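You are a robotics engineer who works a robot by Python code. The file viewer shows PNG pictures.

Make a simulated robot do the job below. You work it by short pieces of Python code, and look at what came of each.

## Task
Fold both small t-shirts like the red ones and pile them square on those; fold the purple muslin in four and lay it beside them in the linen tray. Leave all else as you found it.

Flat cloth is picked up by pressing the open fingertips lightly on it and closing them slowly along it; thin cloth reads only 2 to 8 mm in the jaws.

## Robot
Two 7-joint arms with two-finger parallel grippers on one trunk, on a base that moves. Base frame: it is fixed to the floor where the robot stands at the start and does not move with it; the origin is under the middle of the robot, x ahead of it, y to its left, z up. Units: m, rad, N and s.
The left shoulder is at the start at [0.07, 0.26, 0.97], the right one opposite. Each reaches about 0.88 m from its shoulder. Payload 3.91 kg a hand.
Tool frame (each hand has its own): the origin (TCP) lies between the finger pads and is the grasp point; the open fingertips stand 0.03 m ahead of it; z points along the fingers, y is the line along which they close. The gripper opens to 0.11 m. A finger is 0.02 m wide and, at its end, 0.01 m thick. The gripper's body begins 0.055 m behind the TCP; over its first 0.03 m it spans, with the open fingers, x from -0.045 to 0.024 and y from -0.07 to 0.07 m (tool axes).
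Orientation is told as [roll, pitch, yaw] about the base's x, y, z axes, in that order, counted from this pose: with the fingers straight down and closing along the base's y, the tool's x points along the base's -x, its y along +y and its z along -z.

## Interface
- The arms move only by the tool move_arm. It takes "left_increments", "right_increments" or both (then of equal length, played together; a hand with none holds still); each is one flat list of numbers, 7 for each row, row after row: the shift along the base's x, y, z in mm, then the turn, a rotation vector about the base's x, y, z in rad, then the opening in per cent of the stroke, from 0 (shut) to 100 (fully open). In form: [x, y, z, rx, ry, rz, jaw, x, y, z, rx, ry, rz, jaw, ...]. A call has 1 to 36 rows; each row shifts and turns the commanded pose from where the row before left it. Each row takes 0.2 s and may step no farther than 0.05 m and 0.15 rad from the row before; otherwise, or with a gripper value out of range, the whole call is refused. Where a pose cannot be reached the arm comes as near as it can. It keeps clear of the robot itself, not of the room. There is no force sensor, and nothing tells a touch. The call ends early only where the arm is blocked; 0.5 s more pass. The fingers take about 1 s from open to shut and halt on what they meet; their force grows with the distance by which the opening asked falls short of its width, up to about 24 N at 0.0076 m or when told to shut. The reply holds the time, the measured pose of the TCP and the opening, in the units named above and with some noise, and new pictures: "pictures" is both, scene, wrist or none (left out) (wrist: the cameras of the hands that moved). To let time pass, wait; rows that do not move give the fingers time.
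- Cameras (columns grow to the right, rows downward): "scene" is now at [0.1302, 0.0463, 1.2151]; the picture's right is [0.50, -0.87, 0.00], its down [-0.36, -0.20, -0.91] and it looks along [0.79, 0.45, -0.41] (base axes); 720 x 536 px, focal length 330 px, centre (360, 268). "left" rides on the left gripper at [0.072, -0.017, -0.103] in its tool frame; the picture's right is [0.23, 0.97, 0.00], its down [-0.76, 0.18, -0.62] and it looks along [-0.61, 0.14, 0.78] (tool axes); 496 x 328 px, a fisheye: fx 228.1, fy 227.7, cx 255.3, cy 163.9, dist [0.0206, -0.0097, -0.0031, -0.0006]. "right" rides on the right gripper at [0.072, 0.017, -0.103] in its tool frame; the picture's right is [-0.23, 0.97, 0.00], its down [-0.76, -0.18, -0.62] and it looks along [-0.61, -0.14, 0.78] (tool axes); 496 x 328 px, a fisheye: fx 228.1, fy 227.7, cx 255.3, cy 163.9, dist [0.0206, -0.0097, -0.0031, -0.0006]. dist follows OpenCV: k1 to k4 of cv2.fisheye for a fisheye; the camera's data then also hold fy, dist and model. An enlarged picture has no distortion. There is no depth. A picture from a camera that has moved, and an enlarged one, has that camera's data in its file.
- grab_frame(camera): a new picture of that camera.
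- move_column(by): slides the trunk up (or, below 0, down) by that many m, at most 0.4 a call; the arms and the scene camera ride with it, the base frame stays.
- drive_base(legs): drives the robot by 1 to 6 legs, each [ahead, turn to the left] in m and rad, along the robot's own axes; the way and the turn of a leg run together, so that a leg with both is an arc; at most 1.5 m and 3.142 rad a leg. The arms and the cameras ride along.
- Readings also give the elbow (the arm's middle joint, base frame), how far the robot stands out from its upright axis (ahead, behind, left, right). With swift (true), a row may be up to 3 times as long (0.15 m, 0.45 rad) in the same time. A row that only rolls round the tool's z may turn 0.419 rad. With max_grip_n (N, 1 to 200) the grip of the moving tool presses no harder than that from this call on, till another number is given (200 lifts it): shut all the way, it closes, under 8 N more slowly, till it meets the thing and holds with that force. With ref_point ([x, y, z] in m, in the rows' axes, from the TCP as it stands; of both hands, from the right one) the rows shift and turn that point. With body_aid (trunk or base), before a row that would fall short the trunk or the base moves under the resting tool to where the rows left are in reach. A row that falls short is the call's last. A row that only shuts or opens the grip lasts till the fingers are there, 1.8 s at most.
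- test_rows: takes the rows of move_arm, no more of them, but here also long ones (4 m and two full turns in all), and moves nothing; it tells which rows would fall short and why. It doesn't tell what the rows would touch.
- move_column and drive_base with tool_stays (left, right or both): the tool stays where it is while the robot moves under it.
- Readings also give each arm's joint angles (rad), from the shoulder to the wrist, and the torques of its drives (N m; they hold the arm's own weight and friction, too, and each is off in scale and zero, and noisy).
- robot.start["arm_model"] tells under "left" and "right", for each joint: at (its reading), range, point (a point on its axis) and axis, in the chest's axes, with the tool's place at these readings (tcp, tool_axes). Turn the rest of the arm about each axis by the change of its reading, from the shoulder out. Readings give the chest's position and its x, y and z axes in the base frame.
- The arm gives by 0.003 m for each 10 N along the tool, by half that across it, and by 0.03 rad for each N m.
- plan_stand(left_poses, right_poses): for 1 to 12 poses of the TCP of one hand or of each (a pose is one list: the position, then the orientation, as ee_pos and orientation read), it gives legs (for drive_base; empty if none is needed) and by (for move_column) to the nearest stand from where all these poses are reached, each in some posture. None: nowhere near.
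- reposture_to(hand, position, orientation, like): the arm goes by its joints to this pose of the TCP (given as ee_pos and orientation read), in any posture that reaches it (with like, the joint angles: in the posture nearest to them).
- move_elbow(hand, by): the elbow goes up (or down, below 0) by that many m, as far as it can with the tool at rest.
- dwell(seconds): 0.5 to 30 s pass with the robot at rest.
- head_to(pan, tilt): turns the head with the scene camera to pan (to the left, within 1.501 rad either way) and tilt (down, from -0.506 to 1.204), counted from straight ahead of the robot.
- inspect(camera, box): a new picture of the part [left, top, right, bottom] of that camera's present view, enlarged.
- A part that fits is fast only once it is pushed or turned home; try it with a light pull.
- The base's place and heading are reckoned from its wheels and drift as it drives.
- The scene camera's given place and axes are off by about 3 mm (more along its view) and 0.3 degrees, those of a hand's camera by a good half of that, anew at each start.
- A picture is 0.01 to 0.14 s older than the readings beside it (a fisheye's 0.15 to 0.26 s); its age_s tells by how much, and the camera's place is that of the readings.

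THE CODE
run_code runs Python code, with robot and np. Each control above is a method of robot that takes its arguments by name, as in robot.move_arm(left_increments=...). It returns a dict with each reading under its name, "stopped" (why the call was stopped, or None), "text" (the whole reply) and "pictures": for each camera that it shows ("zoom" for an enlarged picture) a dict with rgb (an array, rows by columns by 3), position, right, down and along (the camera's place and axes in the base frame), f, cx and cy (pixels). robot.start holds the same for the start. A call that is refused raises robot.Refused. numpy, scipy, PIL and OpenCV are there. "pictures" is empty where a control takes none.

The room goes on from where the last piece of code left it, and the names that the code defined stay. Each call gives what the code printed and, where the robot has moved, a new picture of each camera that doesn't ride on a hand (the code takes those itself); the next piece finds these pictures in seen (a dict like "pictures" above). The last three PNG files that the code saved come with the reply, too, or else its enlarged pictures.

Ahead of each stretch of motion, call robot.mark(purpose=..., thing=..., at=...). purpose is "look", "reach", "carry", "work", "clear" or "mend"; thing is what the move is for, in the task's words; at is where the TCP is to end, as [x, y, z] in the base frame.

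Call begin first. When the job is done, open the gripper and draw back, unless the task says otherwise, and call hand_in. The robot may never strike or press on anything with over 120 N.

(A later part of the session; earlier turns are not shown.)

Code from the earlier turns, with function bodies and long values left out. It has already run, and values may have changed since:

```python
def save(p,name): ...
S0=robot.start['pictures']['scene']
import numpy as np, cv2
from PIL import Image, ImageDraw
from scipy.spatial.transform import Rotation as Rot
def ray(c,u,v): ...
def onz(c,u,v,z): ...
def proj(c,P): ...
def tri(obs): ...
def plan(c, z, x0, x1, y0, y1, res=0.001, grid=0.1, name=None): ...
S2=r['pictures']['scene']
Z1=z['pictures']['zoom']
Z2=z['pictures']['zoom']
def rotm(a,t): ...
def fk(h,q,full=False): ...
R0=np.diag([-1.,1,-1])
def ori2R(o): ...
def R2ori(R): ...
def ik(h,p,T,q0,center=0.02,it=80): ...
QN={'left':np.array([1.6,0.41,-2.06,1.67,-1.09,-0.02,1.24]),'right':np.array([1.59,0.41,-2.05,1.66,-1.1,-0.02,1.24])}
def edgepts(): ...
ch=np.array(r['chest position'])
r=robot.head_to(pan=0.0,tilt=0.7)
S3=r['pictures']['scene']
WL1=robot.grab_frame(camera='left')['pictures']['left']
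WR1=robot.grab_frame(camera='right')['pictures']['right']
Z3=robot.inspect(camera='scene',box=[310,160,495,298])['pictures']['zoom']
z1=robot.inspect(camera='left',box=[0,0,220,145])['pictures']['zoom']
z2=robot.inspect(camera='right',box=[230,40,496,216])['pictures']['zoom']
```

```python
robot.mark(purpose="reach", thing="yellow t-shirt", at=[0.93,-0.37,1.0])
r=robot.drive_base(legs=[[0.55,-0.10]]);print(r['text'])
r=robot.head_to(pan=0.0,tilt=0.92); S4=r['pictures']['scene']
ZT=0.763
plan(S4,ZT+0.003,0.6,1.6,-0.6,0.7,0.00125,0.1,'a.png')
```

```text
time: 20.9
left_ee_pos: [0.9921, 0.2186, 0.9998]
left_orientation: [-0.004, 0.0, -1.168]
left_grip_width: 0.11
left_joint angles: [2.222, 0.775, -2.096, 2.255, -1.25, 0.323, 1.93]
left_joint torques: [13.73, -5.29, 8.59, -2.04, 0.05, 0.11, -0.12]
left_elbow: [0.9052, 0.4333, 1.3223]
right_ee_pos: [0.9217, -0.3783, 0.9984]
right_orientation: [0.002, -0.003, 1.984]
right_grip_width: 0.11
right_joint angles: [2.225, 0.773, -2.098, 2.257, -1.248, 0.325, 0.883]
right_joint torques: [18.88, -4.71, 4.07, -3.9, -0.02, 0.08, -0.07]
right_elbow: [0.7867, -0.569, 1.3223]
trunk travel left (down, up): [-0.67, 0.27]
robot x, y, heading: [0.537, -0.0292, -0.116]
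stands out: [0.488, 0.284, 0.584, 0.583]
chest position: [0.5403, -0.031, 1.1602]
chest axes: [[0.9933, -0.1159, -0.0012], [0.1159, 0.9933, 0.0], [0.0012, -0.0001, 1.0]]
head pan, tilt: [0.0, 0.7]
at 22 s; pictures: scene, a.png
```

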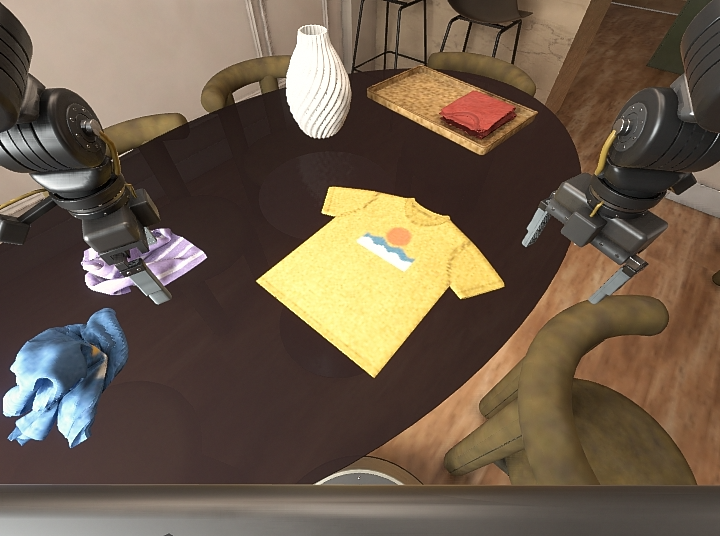

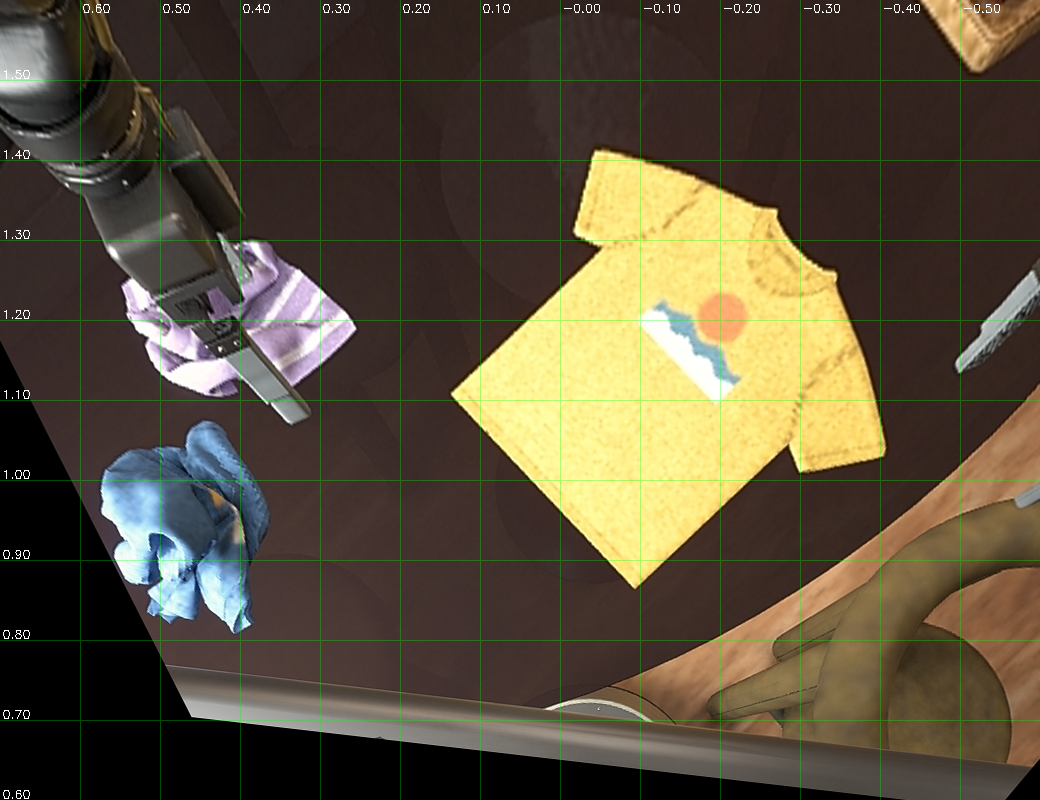

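```python
def zoom(box,cam='scene',name=None):
    z=robot.inspect(camera=cam,box=[int(b) for b in box])['pictures']['zoom']
    if name: save(z,name)
    return z
Z4=zoom([245,175,525,383],name='a.png')
Z5=zoom([420,70,545,163],name='b.png')
plan(Z5,0.815,1.5,1.95,-0.8,-0.3,0.0006,0.05,'c.png')
```

```text
at 22 s; pictures: a.png, b.png, c.png
```

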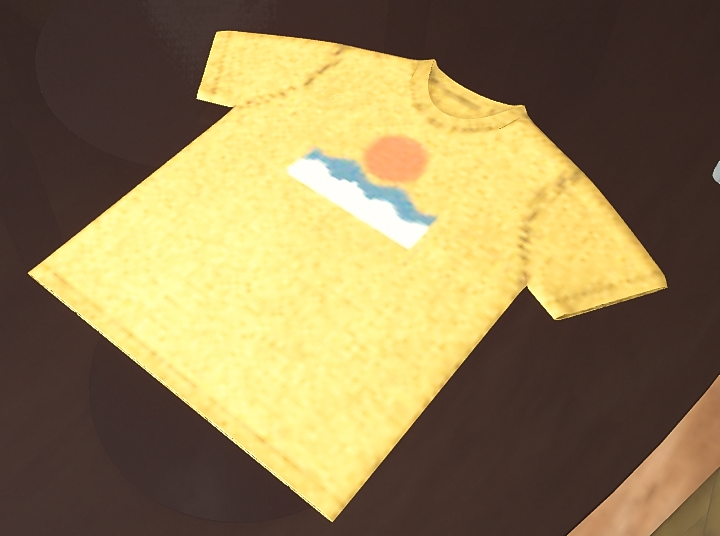

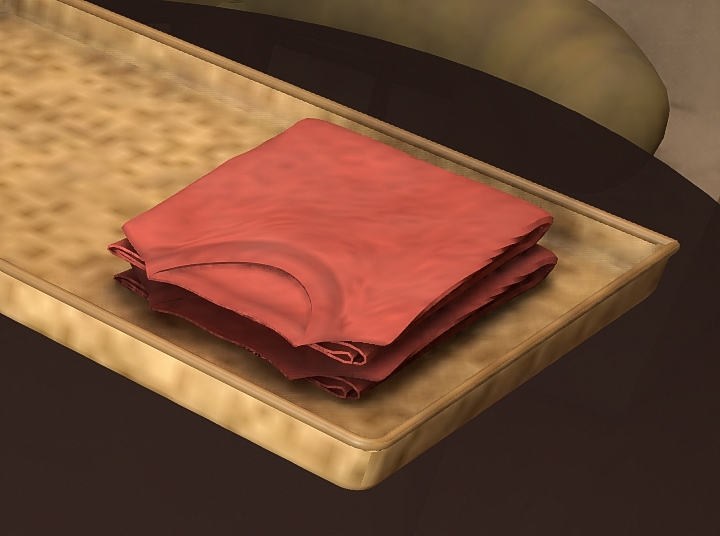

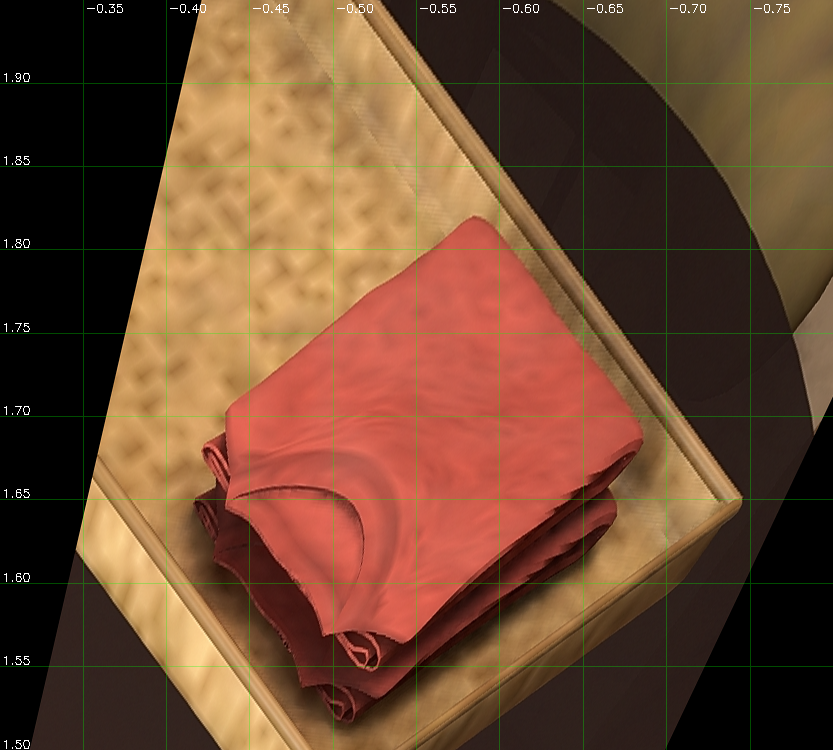

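```python
for n,a,b in (('foldR',(488,149),(552,217)),('neckN',(288,254),(296,346)),('foldL',(250,133),(305,119)),('shL',(98,220),(123,226)),('lowfoldR',(515,186),(556,257)),('trayrimR',(605,153),(678,243)),('trayfoot',(385,346),(355,489))):
    print(n,*tri([(Z1,*a),(Z5,*b)]))
K4=dict(H1=(332,521),H2=(28,273),cNt=(667,287),cNl=(556,320),aN=(527,286),cFt=(217,32),cFl=(197,97),aF=(234,107),nN=(524,106),nF=(434,60),sN=(581,170),sF=(343,45))
K3=dict(H1=(325,408),H2=(47,236),cNt=(675,284),cNl=(560,299),aN=(533,274),cFt=(239,85),cFl=(216,128),aF=(253,137),nN=(549,153),nF=(459,116))
for k in K3: print(k,*tri([(Z3,*K3[k]),(Z4,*K4[k])]))
Y={k:onz(Z4,*v,0.766)[:2] for k,v in K4.items()}
hm=(Y['H1']+Y['H2'])/2; wv=(Y['H2']-Y['H1']); print('W',np.linalg.norm(wv)); wv/=np.linalg.norm(wv); lv=np.array([wv[1],-wv[0]])
for k in Y: print(k,Y[k],'w,l',round((Y[k]-hm)@wv,3),round((Y[k]-hm)@lv,3))
print(np.arctan2(wv[1],wv[0]))
```

```text
foldR [ 1.691  -0.6892  0.8118] [0.0001, 0.0001]
neckN [ 1.5872 -0.5051  0.8042] [0.0011, 0.0011]
foldL [ 1.8126 -0.5796  0.8178] [0.0004, 0.0004]
shL [ 1.7129 -0.4405  0.8102] [0.0002, 0.0002]
lowfoldR [ 1.6862 -0.6983  0.7901] [0.0001, 0.0001]
trayrimR [ 1.6738 -0.7628  0.8009] [0.0001, 0.0001]
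trayfoot [ 1.4983 -0.5151  0.7731] [0.0004, 0.0004]
H1 [ 0.8587 -0.0941  0.7813] [0.001, 0.001]
H2 [1.0947 0.1302 0.7812] [0.0004, 0.0004]
cNt [ 1.0197 -0.397   0.7813] [0.0008, 0.0008]
cNl [ 0.9999 -0.2971  0.7798] [0.0013, 0.0013]
aN [ 1.0334 -0.2818  0.7821] [0.0009, 0.0009]
cFt [ 1.3861 -0.0454  0.7837] [0.0001, 0.0001]
cFl [ 1.2875 -0.0201  0.7852] [0.0002, 0.0002]
aF [ 1.2695 -0.0556  0.7849] [0.0006, 0.0006]
nN [ 1.2414 -0.3387  0.7823] [0.0012, 0.0012]
nF [ 1.3166 -0.2645  0.7833] [0.0005, 0.0005]
W 0.33366969406208086
H1 [ 0.864  -0.0944] w,l -0.167 0.0
H2 [1.1061 0.1352] w,l 0.167 0.0
cNt [ 1.0288 -0.4053] w,l -0.261 0.339
cNl [ 1.0077 -0.3017] w,l -0.205 0.249
aN [ 1.0435 -0.2874] w,l -0.169 0.264
cFt [ 1.4082 -0.0453] w,l 0.262 0.339
cFl [ 1.3083 -0.0191] w,l 0.207 0.251
aF [ 1.2894 -0.0554] w,l 0.169 0.264
nN [ 1.2572 -0.3456] w,l -0.054 0.453
nF [ 1.336  -0.2704] w,l 0.055 0.452
sN [ 1.1667 -0.3751] w,l -0.14 0.412
sF [ 1.371  -0.1785] w,l 0.143 0.41
0.758577905983189
at 22 s; pictures: none, as the robot has not moved
```

```python
from scipy.interpolate import PchipInterpolator, CubicSpline
from scipy.spatial.transform import Slerp, RotationSpline
ST=dict(r); JAW={'left':100.,'right':100.}; CMD={}
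def upd(r,sync=True):
    global ST
    ST=r
    for h in ('left','right'):
        if sync or h not in CMD: CMD[h]=(np.array(r[h+'_ee_pos']),ori2R(r[h+'_orientation']))
upd(r)
def base():
    c=np.array(ST['chest position']);A=np.array(ST['chest axes']);return c,np.arctan2(A[0][1],A[0][0])
def Rz(a): return rotm([0,0,1],a)
def W(x,y,z=0):
    c,a=base();p=Rz(a)@np.array([x,y,0.]);return np.array([c[0]+p[0],c[1]+p[1],z])
def toR(p):
    c,a=base();p=np.asarray(p,float);q=Rz(-a)@np.array([p[0]-c[0],p[1]-c[1],0]);q[2]=p[2] if len(p)>2 else 0;return q
def O(yaw,tilt=0,tdir=0):
    # fingers down with this yaw, then pointed by `tilt` toward the heading tdir
    return rotm([np.sin(tdir),-np.cos(tdir),0],tilt)@Rz(yaw)@R0
def tip2tcp(tip,R): return np.asarray(tip,float)-0.03*R[:,2]
def tipof(h): return CMD[h][0]+0.03*CMD[h][1][:,2]
def sample(h,wps,ts,N,ease):
    # waypoints: (fingertip position, R, jaw per cent)
    P=np.array([tipof(h)]+[w[0] for w in wps]);Rs=Rot.from_matrix([CMD[h][1]]+[w[1] for w in wps]);J=[JAW[h]]+[w[2] for w in wps]
    s=np.arange(1,N+1)/N
    if ease: s=(1-ease)*s+ease*(3*s**2-2*s**3)
    t=np.clip(s*ts[-1],0,ts[-1])
    pp=PchipInterpolator(ts,P)(t);RR=Slerp(ts,Rs)(t).as_matrix();jj=np.interp(t,ts,J)
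    return [(tip2tcp(p,R),R,j) for p,R,j in zip(pp,RR,jj)]
def rows_of(h,seq):
    p,R=CMD[h];out=[]
    for p1,R1,j in seq:
        out.append([*((p1-p)*1000),*Rot.from_matrix(R1@R.T).as_rotvec(),float(np.clip(j,0,100))]);p,R=p1,R1
    return np.array(out)
def mk(L=None,R=None,v=0.04,w=0.13,ease=0.6,N=None,ts=None):
    hs={h:x for h,x in (('left',L),('right',R)) if x}
    n=len(next(iter(hs.values())))
    if ts is None:
        d=np.zeros(n)
        for h,x in hs.items():
            P=[tipof(h)]+[a[0] for a in x];Rs=[CMD[h][1]]+[a[1] for a in x]
            for i in range(n): d[i]=max(d[i],np.linalg.norm(np.array(P[i+1])-P[i])/v,np.linalg.norm(Rot.from_matrix(Rs[i+1]@Rs[i].T).as_rotvec())/w,0.3)
        ts=np.r_[0,np.cumsum(d)]
    N=N or max(1,int(np.ceil(ts[-1])))
    while True:
        seq={h:sample(h,x,ts,N,ease) for h,x in hs.items()};rows={h:rows_of(h,s) for h,s in seq.items()}
        if all(np.linalg.norm(a[:,:3],axis=1).max()<=min(49,v*1300) and np.linalg.norm(a[:,3:6],axis=1).max()<=0.148 for a in rows.values()): break
        N+=1
    return seq,rows
def chk(seq,verbose=True):
    c,a=base();A=np.array(ST['chest axes']);res={}
    for h,s in seq.items():
        q=np.array(ST[h+'_joint angles']);o=[]
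        for p,R,j in s:
            q,ep,er,mg=ik(h,A@(p-c),A@R,q,it=20);o.append((ep,er,mg))
        o=np.array(o);res[h]=o
        if verbose: print(h,'rows',len(s),'max err %.4f %.3f'%(o[:,0].max(),o[:,1].max()),'min margin %.2f at %d'%(o[:,2].min(),o[:,2].argmin()),'q end',q.round(2))
    return res
def test(L=None,R=None,**k):
    seq,rows=mk(L,R,**k);chk(seq)
    if len(next(iter(rows.values())))<=36:
        t=robot.test_rows(**{h+'_increments':a.ravel().tolist() for h,a in rows.items()});print(t['text'] if 'text' in t else t)
def show():
    for h in ('left','right'):
        p=np.array(ST[h+'_ee_pos']);R=ori2R(ST[h+'_orientation']);t=p+0.03*R[:,2]
        print(h,'tip',t,'robot',toR(t)[:2],'ori',ST[h+'_orientation'],'grip',ST[h+'_grip_width'],'q',np.round(ST[h+'_joint angles'],2))
def play(seq,rows,sync=True,quiet=False,**kw):
    N=len(next(iter(rows.values())))
    for i in range(0,N,36):
        r=robot.move_arm(**{h+'_increments':a[i:i+36].ravel().tolist() for h,a in rows.items()},**kw)
        if r['stopped']: print('STOPPED',r['stopped']);upd(r);print(r['text']);raise RuntimeError('stopped')
    err={h:(np.array(r[h+'_ee_pos'])-s[-1][0])*1000 for h,s in seq.items()}
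    for h,s in seq.items(): CMD[h]=s[-1][:2];JAW[h]=s[-1][2]
    upd(r,sync)
    if not quiet: print('t',r['time'],'err mm',{h:e.round(1).tolist() for h,e in err.items()})
    if max(np.linalg.norm(e) for e in err.values())>12: print(r['text'])
    return r
def go(L=None,R=None,sync=True,quiet=False,kw={},**k):
    seq,rows=mk(L,R,**k);return play(seq,rows,sync,quiet,**kw)
def frame(c): return robot.grab_frame(camera=c)['pictures'][c]
def mark(p,t,h='right',at=None): robot.mark(purpose=p,thing=t,at=[float(x) for x in at])
def SH(w,l,z): return np.r_[hm+w*wv+l*lv,z]
aw=np.arctan2(wv[1],wv[0]); al=aw-np.pi/2
gL=SH(-0.085,0.016,ZT); gR=SH(-0.085,0.420,ZT)
print(gL,toR(gL),gR,toR(gR),aw,al)
# closing along the shirt's length
RL=O(al-np.pi/2); RR_=O(al+np.pi/2+np.pi*0,0.35,aw)
print(R2ori(RL),R2ori(RR_))
up=np.array([0,0,1.])
test(L=[(gL+0.05*up,RL,45)],R=[(gR+0.05*up,RR_,45)])
test(L=[(gL,RL,45)],R=[(gR,RR_,45)])
```

```text
[ 0.9344 -0.0497  0.763 ] [0.395  0.0267 0.763 ] [ 1.2123 -0.3429  0.763 ] [ 0.705  -0.2324  0.763 ] 0.758577905983189 -0.8122184208117076
[ 0.     0.    -2.383] [-0.     -0.35    0.7586]
left rows 12 max err 0.0000 0.000 min margin 0.22 at 3 q end [ 1.77 -0.01 -2.03  1.99 -1.07  0.    1.26]
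right rows 12 max err 0.0000 0.000 min margin 0.26 at 0 q end [ 1.55  0.44 -1.83  1.04 -0.98  0.2   1.36]
every row is in reach
left rows 12 max err 0.0000 0.000 min margin 0.23 at 2 q end [ 1.64 -0.02 -2.06  1.92 -1.09 -0.1   1.2 ]
right rows 12 max err 0.0000 0.000 min margin 0.26 at 0 q end [ 1.44  0.42 -1.79  0.94 -0.95  0.17  1.28]
every row is in reach
at 22 s; pictures: scene
```

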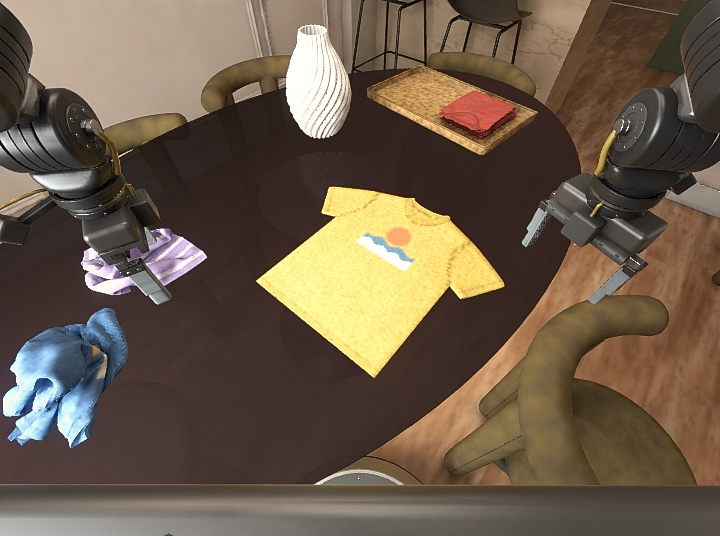

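```python
zoom([110,80,230,200],'right','a.png'); zoom([510,170,670,310],'scene','b.png'); zoom([310,80,430,200],'right','c.png')
```

```text
at 22 s; pictures: a.png, b.png, c.png
```

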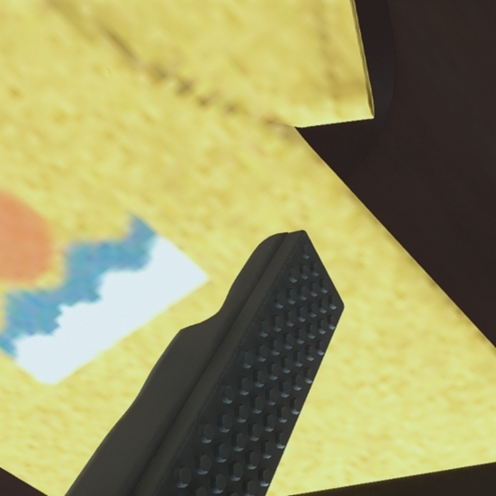

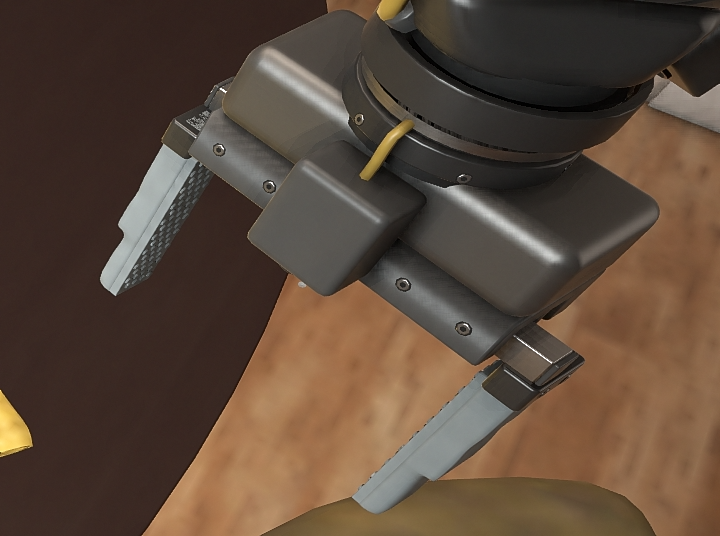

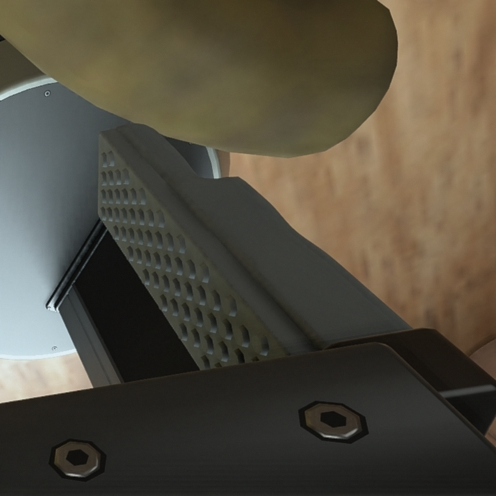

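```python
za=zoom([110,80,230,200],'right')
print(tri([(za,296,127),(Z4,*K4['aN'])]),tri([(za,374,118),(Z4,*K4['cNl'])]),tri([(za,208,277),(Z4,411,249)]))
RL=O(al-np.pi/2); RRt=O(al-np.pi/2,0.25,aw)
test(L=[(gL+0.045*up,RL,48)],R=[(gR+0.045*up,RRt,48)])
test(L=[(gL,RL,48)],R=[(gR,RRt,48)])
```

```text
(array([ 1.0436, -0.2887,  0.7633]), [0.0015, 0.0015]) (array([ 1.0062, -0.3016,  0.7667]), [0.001, 0.001]) (array([ 1.0918, -0.1968,  0.7673]), [0.0006, 0.0006])
left rows 17 max err 0.0000 0.000 min margin 0.22 at 4 q end [ 1.76 -0.01 -2.03  1.99 -1.07 -0.01  1.26]
right rows 17 max err 0.0000 0.000 min margin 0.25 at 0 q end [ 1.6   0.34 -1.99  0.93 -1.    0.31 -1.75]
every row is in reach
left rows 17 max err 0.0000 0.000 min margin 0.23 at 4 q end [ 1.64 -0.02 -2.06  1.92 -1.09 -0.1   1.2 ]
right rows 17 max err 0.0000 0.000 min margin 0.26 at 0 q end [ 1.5   0.31 -1.96  0.84 -0.97  0.28 -1.81]
every row is in reach
at 22 s; pictures: scene, 033_zoom.png
```

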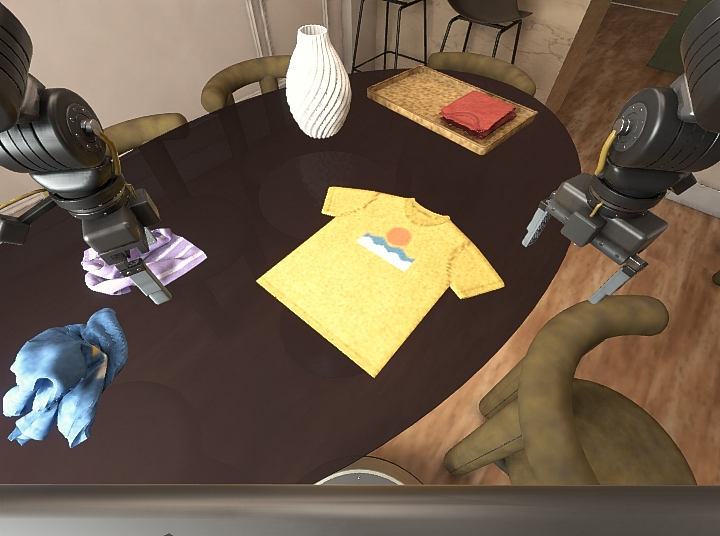

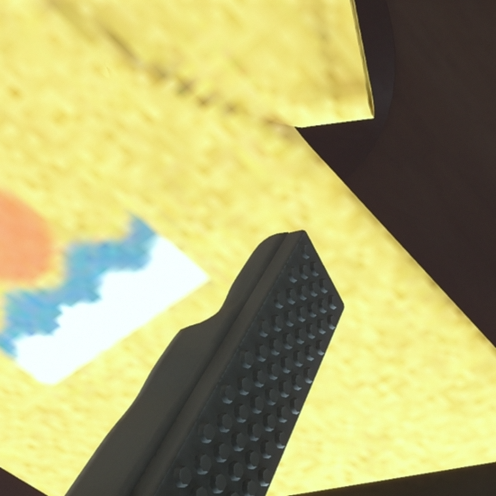

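```python
for tl in (0.1,0.15):
    seq,rows=mk(R=[(gR,O(al-np.pi/2,tl,aw),48)]);chk(seq)
RRt=O(al-np.pi/2,0.15,aw)
mark('reach','yellow t-shirt',at=gR+0.03*up)
go(L=[(gL+0.03*up,RL,48)],R=[(gR+0.03*up,RRt,48)],ease=0.4);show()
a=zoom([130,20,380,270],'left');b=zoom([130,20,380,270],'right')
def mkpt(c,P,col=(255,0,0)):
    im=c['rgb'].copy()
    for p in P:
        u,v=proj(c,p);cv2.circle(im,(int(round(u)),int(round(v))),3,col,-1)
    return im
def tips(h,z=None):
    R=CMD[h][1];t=tipof(h);g=ST[h+'_grip_width']/2
    P=[t+sy*g*R[:,1]+sx*0.01*R[:,0] for sx in(-1,1) for sy in(-1,1)]
    if z is not None: P+= [np.r_[p[:2],z] for p in P]
    return P
Image.fromarray(np.hstack([mkpt(a,tips('left',0.765)),mkpt(b,tips('right',0.765))])).save('a.png')
```

```text
right rows 17 max err 0.0000 0.000 min margin 0.25 at 0 q end [ 1.52  0.11 -2.22  0.57 -1.02  0.53 -1.8 ]
right rows 17 max err 0.0000 0.000 min margin 0.26 at 0 q end [ 1.52  0.19 -2.1   0.67 -1.02  0.42 -1.81]
t 26.2 err mm {'left': [-2.3, 2.8, -0.9], 'right': [2.9, 1.6, -0.1]}
left tip [ 0.9321 -0.0468  0.7921] robot [0.3923 0.0293] ori [-0.001, 0.002, -2.389] grip 0.0523 q [ 1.74 -0.02 -2.07  1.98 -1.05 -0.04  1.25]
right tip [ 1.2151 -0.3414  0.7929] robot [ 0.7075 -0.2304] ori [0.0, 0.147, -2.38] grip 0.0531 q [ 1.61  0.2  -2.24  0.79 -0.93  0.5  -1.67]
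at 26 s; pictures: scene, a.png
```

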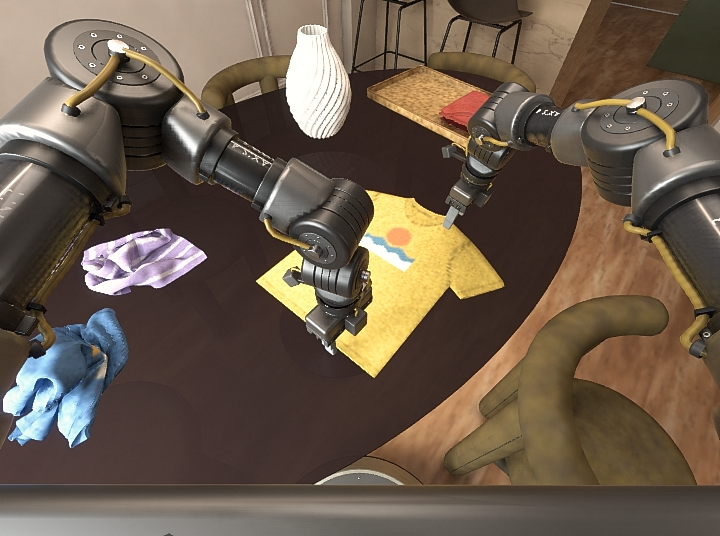

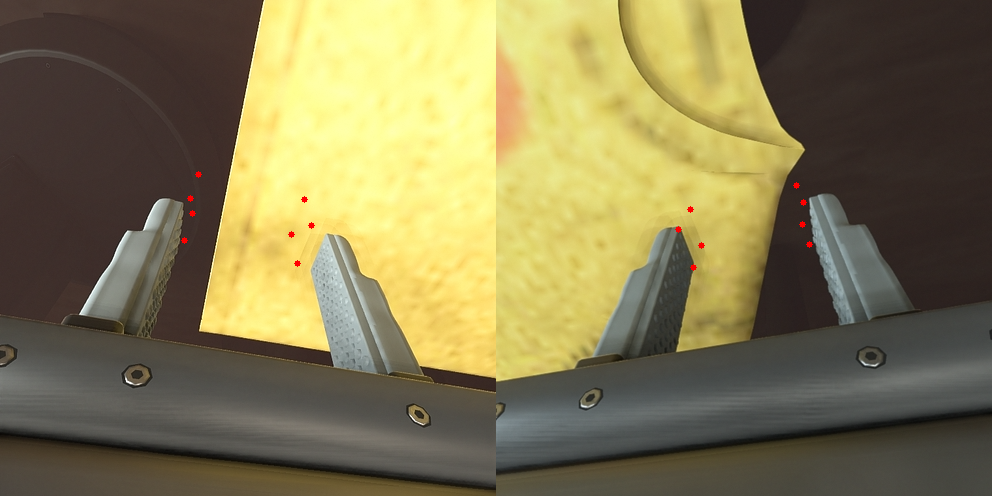

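```python
def now():
    r=robot.grab_frame(camera='scene')
    if 'left_ee_pos' in r: upd(r)
    return r
r=now();print(r.keys());show()
a=zoom([130,20,380,270],'left');b=zoom([130,20,380,270],'right')
Image.fromarray(np.hstack([mkpt(a,tips('left',0.765)),mkpt(b,tips('right',0.765))])).save('a.png')
print(tri([(a,201,330),(Z4,*K4['H1'])]),tri([(b,804-496,150),(Z4,*K4['nN'])]))
for c,u,v in ((a,201,330),(a,250,75),(a,225,200),(b,804-496,150),(b,770-496,235)):
    P=onz(c,u,v,0.766)[:2];print(P,(P-hm)@wv,(P-hm)@lv)
```

```text
dict_keys(['stopped', 'text', 'taken', 'pictures'])
left tip [ 0.9321 -0.0468  0.7921] robot [0.3923 0.0293] ori [-0.001, 0.002, -2.389] grip 0.0523 q [ 1.74 -0.02 -2.07  1.98 -1.05 -0.04  1.25]
right tip [ 1.2151 -0.3414  0.7929] robot [ 0.7075 -0.2304] ori [0.0, 0.147, -2.38] grip 0.0531 q [ 1.61  0.2  -2.24  0.79 -0.93  0.5  -1.67]
(array([ 0.8632, -0.0954,  0.7713]), [0.0018, 0.0018]) (array([ 1.2557, -0.3462,  0.7674]), [0.0013, 0.0013])
[ 0.86  -0.101] -0.17425250251114466 0.0021287848402817082
[ 0.9639 -0.0014] -0.030345362733483948 0.0013005853108399204
[ 0.9251 -0.038 ] -0.0836538194965679 0.0011402992714887386
[ 1.2552 -0.3477] -0.05716650149860262 0.4530382098142929
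[ 1.2134 -0.3565] -0.09352779133546182 0.43063238454237857
at 26 s; pictures: a.png
```

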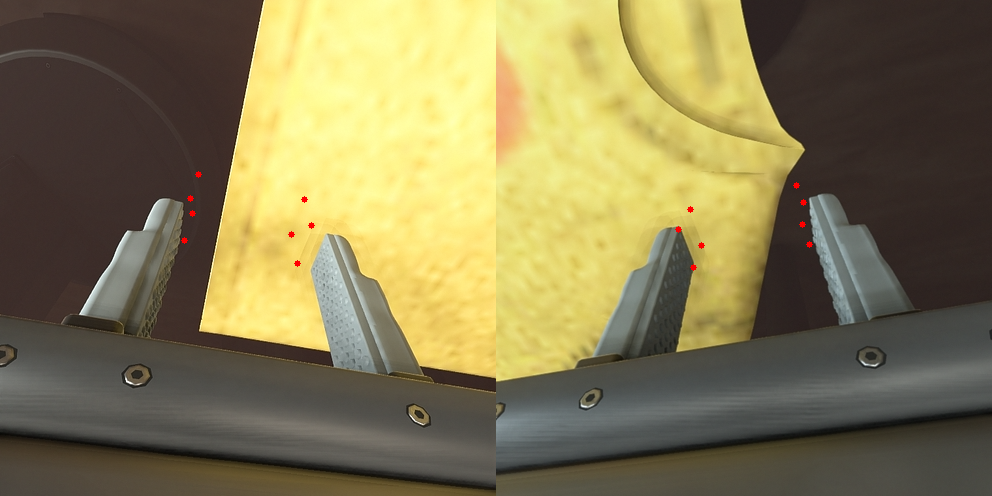

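```python
gL=SH(-0.086,0.018,0); gR=SH(-0.087,0.415,0)
def force(h):
    A=np.array(ST['chest axes']);pp,TT,pts,ax=fk(h,np.array(ST[h+'_joint angles']),True)
    J=np.cross(ax,pp-pts).T
    return J,np.array(ST[h+'_joint torques'])
mark('reach','yellow t-shirt',at=gR+(ZT+0.03)*up)
for z in (0.771,0.768,0.765,0.762):
    go(L=[(gL+z*up,RL,48)],R=[(gR+(z+0.0015)*up,RRt,48)],sync=False,v=0.012,ease=0.5)
    print(z,ST['left_joint torques'],ST['right_joint torques'],ST['left_orientation'],ST['right_orientation'])
```

```text
t 27.1 err mm {'left': [1.8, -1.3, 0.3], 'right': [-2.7, -0.7, -0.7]}
0.771 [16.44, 2.03, 8.9, -0.39, 0.06, -0.07, -0.05] [30.77, -0.65, 2.53, -4.46, 0.26, 0.03, -0.1] [-0.001, 0.001, -2.379] [0.004, 0.155, -2.389]
t 27.8 err mm {'left': [1.8, -2.4, 0.6], 'right': [-2.3, 0.3, -0.7]}
0.768 [16.48, 1.22, 8.39, 0.21, 0.05, -0.01, -0.04] [30.21, 0.32, 2.5, -4.6, 0.27, -0.04, -0.05] [-0.001, 0.001, -2.379] [0.003, 0.153, -2.389]
t 28.4 err mm {'left': [1.9, -3.0, 1.9], 'right': [-3.2, -0.4, 1.8]}
0.765 [15.81, 1.82, 7.62, 0.13, 0.12, -0.1, -0.07] [27.06, -0.6, 1.87, -4.06, 0.16, -0.03, -0.11] [0.002, 0.001, -2.378] [0.003, 0.155, -2.389]
t 29.1 err mm {'left': [1.5, -3.5, 4.4], 'right': [-3.0, -0.4, 4.6]}
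0.762 [13.24, 1.27, 6.74, -0.06, 0.34, 0.14, -0.19] [24.65, -0.59, 1.21, -3.7, -0.08, -0.09, -0.06] [0.008, 0.001, -2.375] [0.001, 0.157, -2.39]
at 29 s; pictures: scene
```

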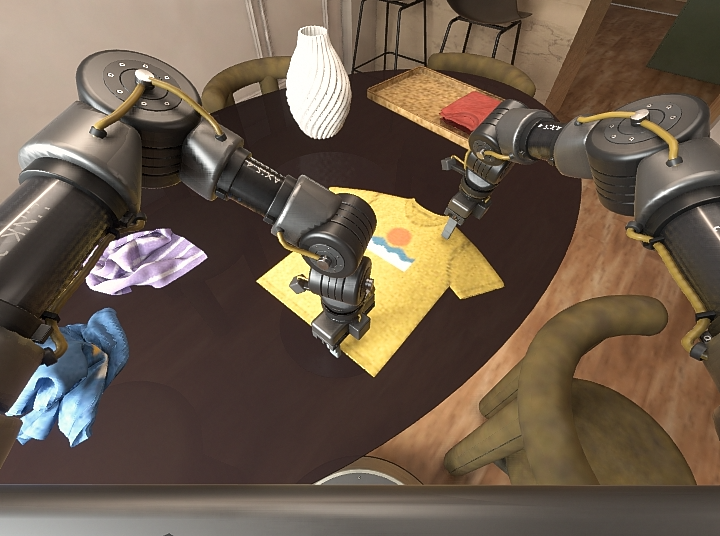

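```python
CMD['left']=(CMD['left'][0]+np.array([2.3,-2.8,0.9])/1000,Rz(0.005)@CMD['left'][1]);CMD['right']=(CMD['right'][0]+np.array([-2.9,-1.6,0.1])/1000,Rz(-0.004)@CMD['right'][1])
_go=go
def go(L=None,R=None,sync=False,**k): return _go(L,R,sync=sync,**k)
def mtip(h):
    R=ori2R(ST[h+'_orientation']);return np.array(ST[h+'_ee_pos'])+0.03*R[:,2]
def wr(name='a.png',box=(190,70,330,210)):
    a=zoom(box,'left');b=zoom(box,'right');Image.fromarray(np.hstack([a['rgb'],b['rgb']])).save(name);return a,b
wr();show()
```

```text
left tip [ 0.9367 -0.0555  0.7664] robot [0.4001 0.0205] ori [0.008, 0.001, -2.375] grip 0.0521 q [ 1.67 -0.04 -2.1   1.91 -1.03 -0.08  1.21]
right tip [ 1.2045 -0.3409  0.7682] robot [ 0.6993 -0.232 ] ori [0.001, 0.157, -2.39] grip 0.0526 q [ 1.58  0.23 -2.22  0.84 -0.9   0.43 -1.65]
at 29 s; pictures: a.png
```

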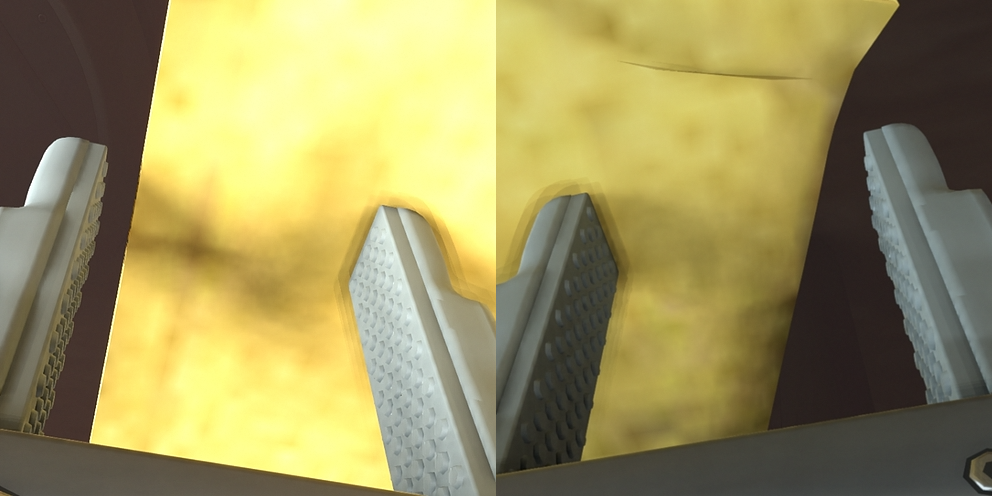

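```python
def lean(R,tilt,tdir): return rotm([np.sin(tdir),-np.cos(tdir),0],tilt)@R
RL2=lean(CMD['left'][1],0.06,al);RR2=lean(CMD['right'][1],0.06,al+np.pi)
tL=tipof('left')-0.001*up;tR=tipof('right')-0.0005*up
mark('reach','yellow t-shirt',at=tR+0.03*up)
go(L=[(tL,RL2,46),(tL,RL2,0),(tL,RL2,0)],R=[(tR,RR2,46),(tR,RR2,0),(tR,RR2,0)],ts=[0,1,9,11],ease=0)
show();wr()
```

```text
t 37.1 err mm {'left': [-0.1, -1.1, 5.1], 'right': [-3.4, 2.3, 5.6]}
left tip [ 0.9375 -0.056   0.767 ] robot [0.4016 0.0199] ori [0.072, 0.0, -2.378] grip 0.0081 q [ 1.67 -0.02 -2.1   1.96 -1.02 -0.17  1.23]
right tip [ 1.201  -0.3398  0.7687] robot [ 0.6962 -0.2314] ori [-0.066, 0.152, -2.398] grip 0.0074 q [ 1.56  0.19 -2.25  0.74 -0.91  0.56 -1.68]
at 37 s; pictures: scene, a.png
```

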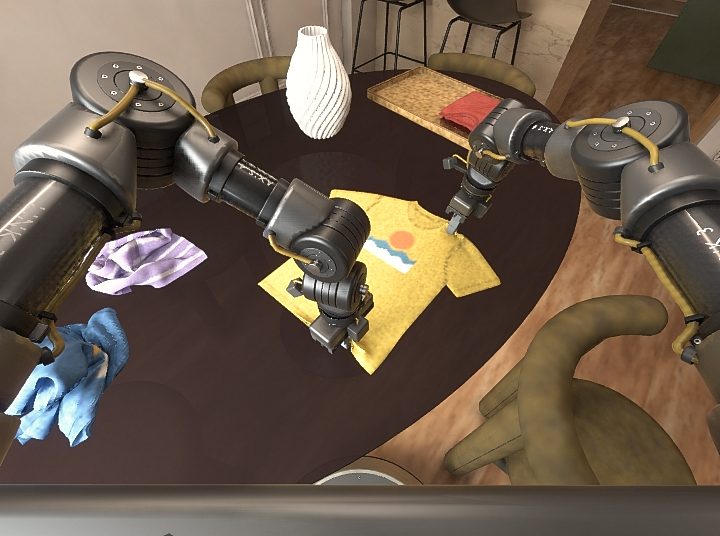

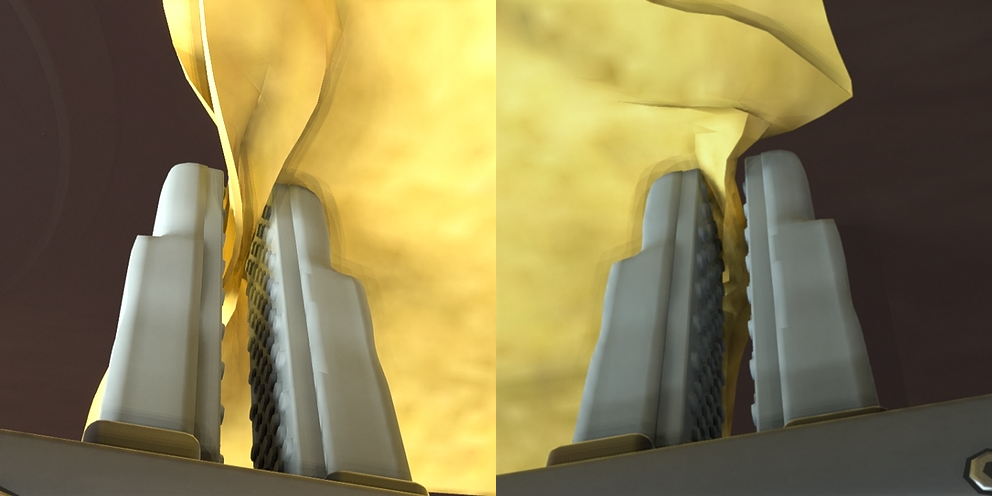

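```python
c0,h0=base()
def pair(xc,yc,z,ang,d,inw=0.35,fw=0.0,zd=0,jl=0,jr=0,yl=np.pi,yr=np.pi):
    # centre in the robot frame; ang = heading of the right->left line minus 90 deg; closing along that line
    c,a=base();A=a+ang;e=np.array([-np.sin(A),np.cos(A),0]);C=W(xc,yc,z)
    RLl=lean(O(A+yl,inw,A-np.pi/2),fw,A);RRr=lean(O(A+yr,inw,A+np.pi/2),fw,A)
    return (C+e*d/2+zd*up/2,RLl,jl),(C-e*d/2-zd*up/2,RRr,jr)
def zipw(ws): return dict(L=[w[0] for w in ws],R=[w[1] for w in ws])
m=toR((tipof('left')+tipof('right'))/2);dd=tipof('left')-tipof('right');a0=np.arctan2(dd[1],dd[0])-np.pi/2-h0
print(m,a0,np.linalg.norm(dd))
D=0.382
ws=[pair(m[0],m[1],0.85,a0,D,0.15,0.1),pair(0.50,-0.06,1.02,a0*0.6,D,0.3,0.0),pair(0.36,0.02,1.16,0,D,0.35,-0.2)]
test(**zipw(ws),v=0.03)
ws2=ws+[pair(0.45,0.02,1.04,0,D,0.35,0),pair(0.69,0.02,0.78,0,D,0.3,0.3)]
test(**zipw(ws2),v=0.04)
```

```text
[ 0.5506 -0.1061  0.7625] 0.8646759106797344 0.3925916204405582
left rows 20 max err 0.0000 0.000 min margin 0.15 at 9 q end [ 2.49  0.81 -1.84  2.11 -1.16  1.    0.03]
right rows 20 max err 0.0000 0.000 min margin 0.14 at 4 q end [ 2.43  0.73 -1.76  2.12 -1.09  0.97  0.17]
every row is in reach
left rows 37 max err 0.0000 0.000 min margin 0.16 at 11 q end [ 1.44  0.51 -1.74  1.19 -0.9   0.03 -0.92]
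right rows 37 max err 0.0000 0.000 min margin 0.14 at 5 q end [ 1.45  0.43 -1.75  1.19 -0.9   0.   -0.86]
at 37 s; pictures: scene
```

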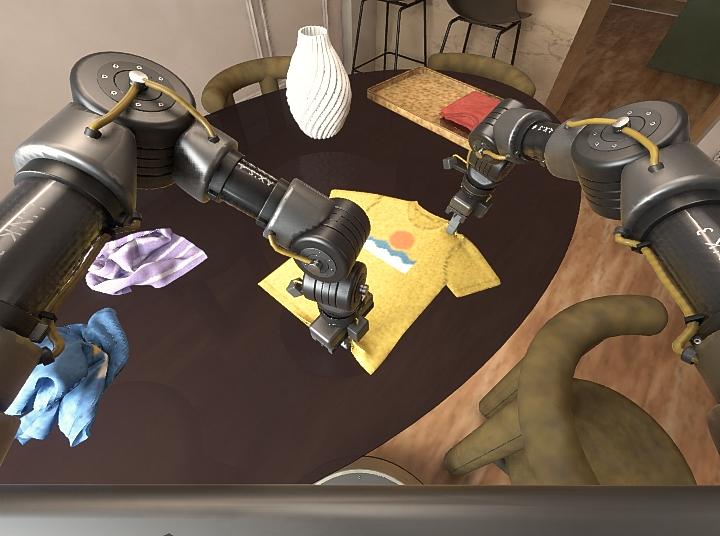

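```python
w1=pair(m[0]-0.005,m[1]+0.005,0.885,a0*0.95,D,0.2,0.08)
mark('work','yellow t-shirt',at=w1[1][0])
go(**zipw([w1]),v=0.025);show()
wr(box=(100,0,420,320))
```

```text
t 38.6 err mm {'left': [3.4, 2.7, 0.3], 'right': [-0.4, 2.6, 1.0]}
left tip [ 0.9461 -0.0448  0.8853] robot [0.4058 0.0344] ori [0.204, 0.077, -2.433] grip 0.0058 q [ 1.95  0.04 -1.96  2.22 -1.09 -0.13  1.38]
right tip [ 1.1901 -0.3356  0.886 ] robot [ 0.6819 -0.2261] ori [-0.2, 0.087, -2.437] grip 0.0059 q [ 1.76  0.14 -2.38  0.69 -1.09  0.92 -1.72]
at 39 s; pictures: scene, a.png
```

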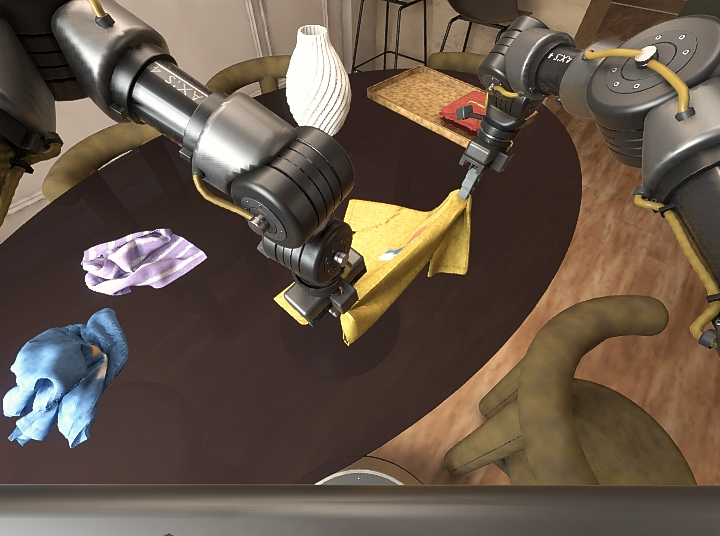

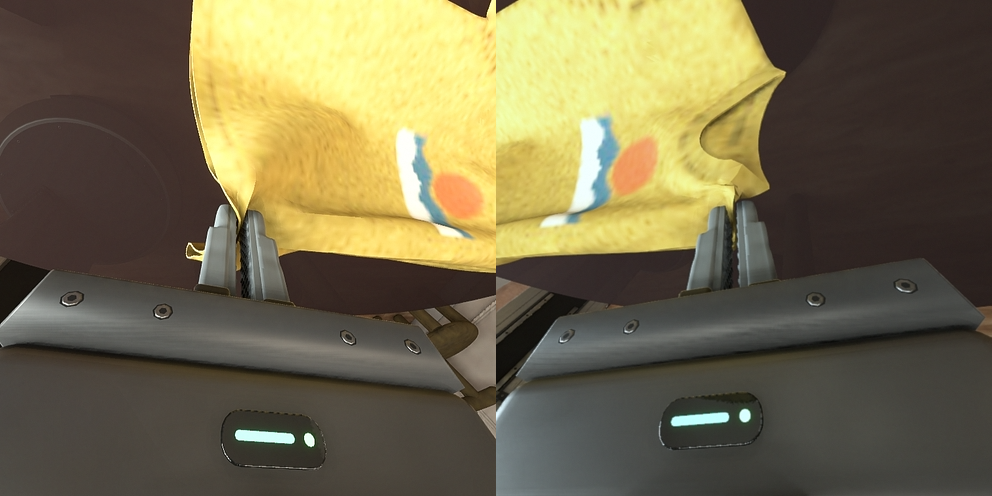

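```python
D=0.384
ws=[pair(0.49,-0.06,1.03,a0*0.55,D,0.3,0.0),pair(0.36,0.02,1.15,0,D,0.35,-0.15)]
mark('work','yellow t-shirt',at=ws[-1][1][0])
go(**zipw(ws),v=0.03);show()
wr(box=(100,0,420,320))
```

```text
t 42.7 err mm {'left': [-1.7, 1.3, 0.7], 'right': [-0.6, 0.5, 2.2]}
left tip [0.9195 0.138  1.1508] robot [0.3583 0.2127] ori [0.355, -0.149, 3.028] grip 0.0058 q [ 2.45  0.84 -1.77  2.17 -1.18  0.94  0.06]
right tip [ 0.8762 -0.2442  1.1522] robot [ 0.3597 -0.172 ] ori [-0.347, -0.142, 3.025] grip 0.0058 q [ 2.39  0.76 -1.68  2.17 -1.14  0.9   0.18]
at 44 s; pictures: scene, a.png
```

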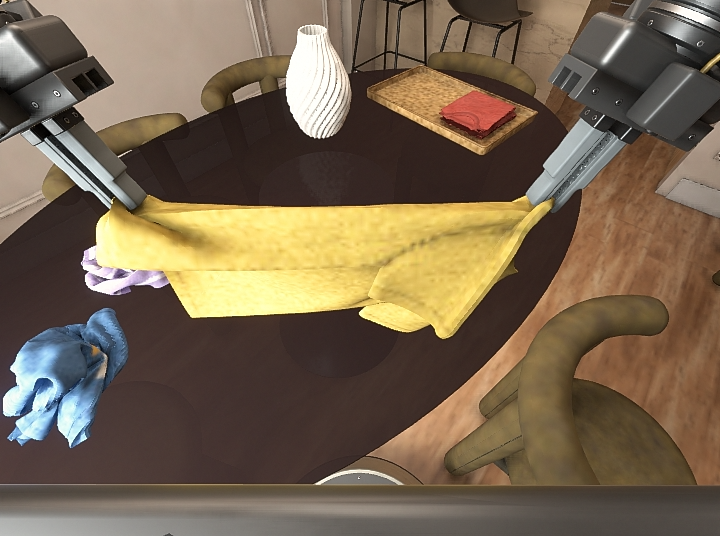

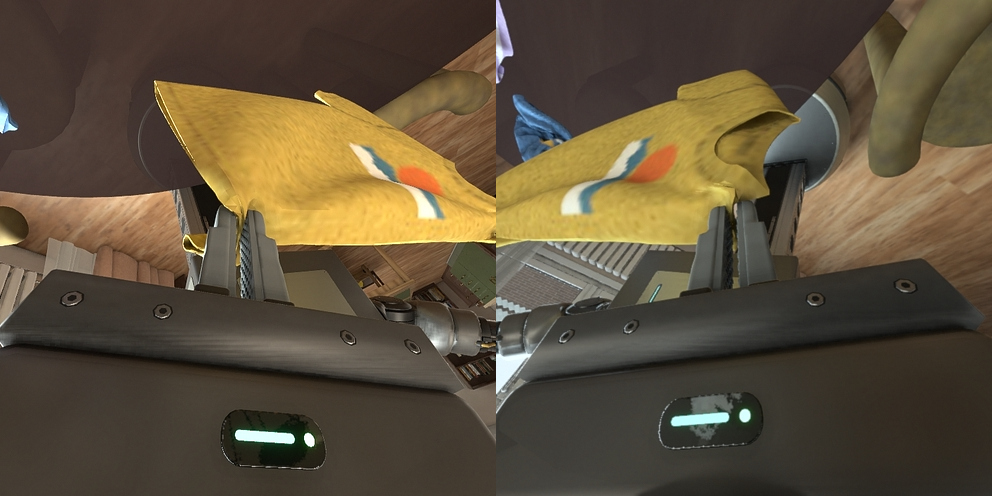

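```python
ws=[pair(0.345,0.02,1.132,0,D,0.35,-0.15),pair(0.385,0.02,1.092,0,D,0.35,-0.1),pair(0.54,0.02,0.94,0,D,0.33,0.1),pair(0.665,0.02,0.815,0,D,0.3,0.25),pair(0.70,0.02,0.779,0,D,0.3,0.25)]
seq,rows=mk(**zipw(ws),v=0.025,ease=0.4);chk(seq)
mark('work','yellow t-shirt',at=ws[-1][1][0])
play(seq,rows,sync=False);show()
wr(box=(100,0,420,320))
Z=zoom([200,180,520,418],name='b.png')
```

```text
left rows 21 max err 0.0000 0.000 min margin 0.25 at 1 q end [ 1.47  0.44 -1.79  1.05 -0.92  0.14 -0.95]
right rows 21 max err 0.0000 0.000 min margin 0.24 at 1 q end [ 1.47  0.37 -1.79  1.05 -0.92  0.11 -0.89]
t 49.3 err mm {'left': [1.6, 0.6, 0.0], 'right': [0.0, -1.1, 0.3]}
left tip [1.2602 0.0983 0.779 ] robot [0.701  0.2128] ori [0.304, 0.245, 3.03] grip 0.0057 q [ 1.59  0.41 -2.12  1.11 -0.68  0.28 -0.74]
right tip [ 1.2143 -0.2848  0.7793] robot [ 0.6998 -0.1731] ori [-0.301, 0.251, 3.026] grip 0.0033 q [ 1.58  0.35 -2.08  1.11 -0.71  0.24 -0.7 ]
at 49 s; pictures: scene, a.png, b.png
```

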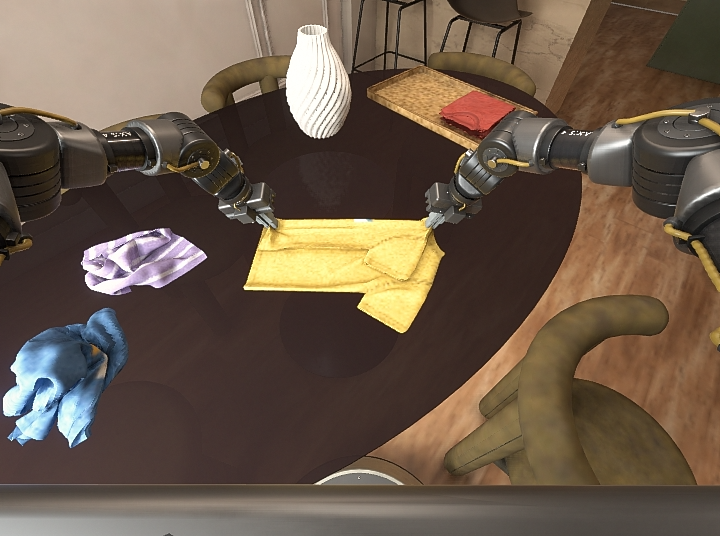

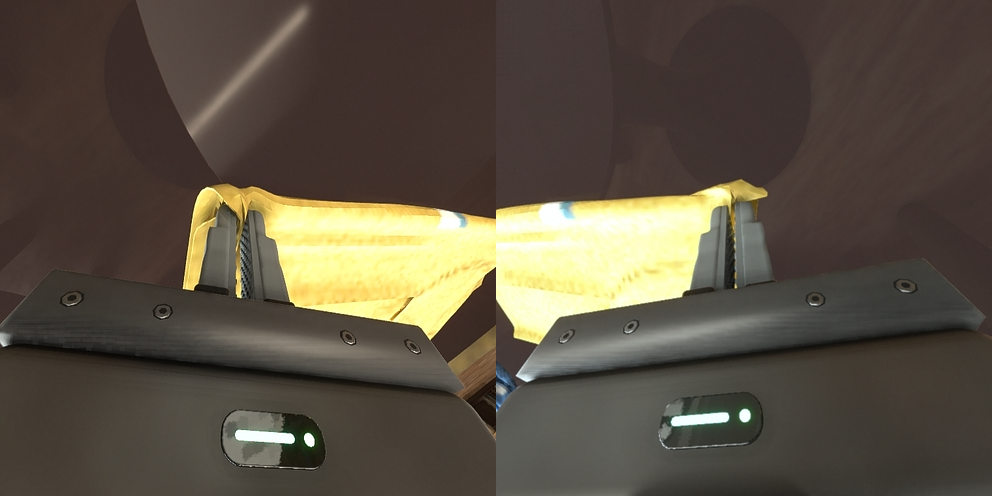

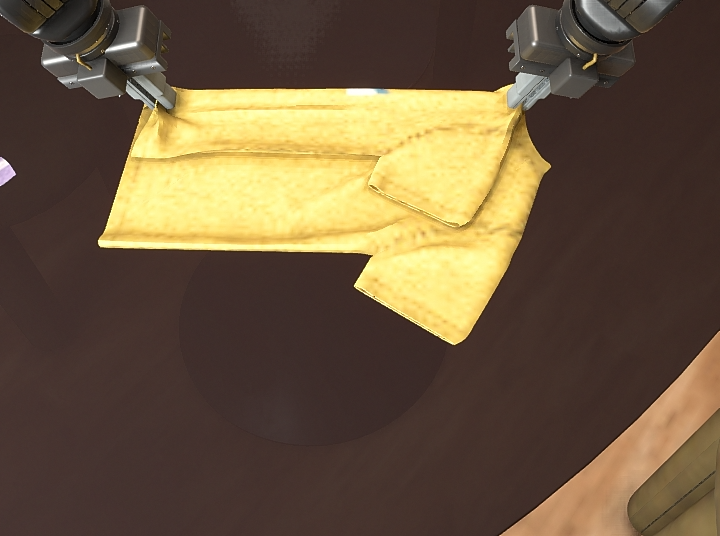

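```python
def camR(c):
    cc,a=base();R=Rz(-a);d=dict(c);d['position']=R@(np.array(c['position'])-np.array([cc[0],cc[1],0]))
    for k in('right','down','along'): d[k]=R@np.array(c[k])
    return d
def view(x0,x1,y0,y1,z=0.77,name='a.png',grid=0.05,px=900):
    s=frame('scene');uv=proj(camR(s),np.array([[x,y,z] for x in(x0,x1) for y in(y0,y1)]))
    b=[max(0,uv[:,0].min()),max(0,uv[:,1].min()),min(720,uv[:,0].max()),min(536,uv[:,1].max())]
    Z=camR(zoom(b));res=max(x1-x0,y1-y0)/px
    plan(Z,z,x0,x1,y0,y1,res,grid,name);return Z
V=view(0.3,0.8,-0.3,0.3)
```

```text
at 49 s; pictures: a.png
```

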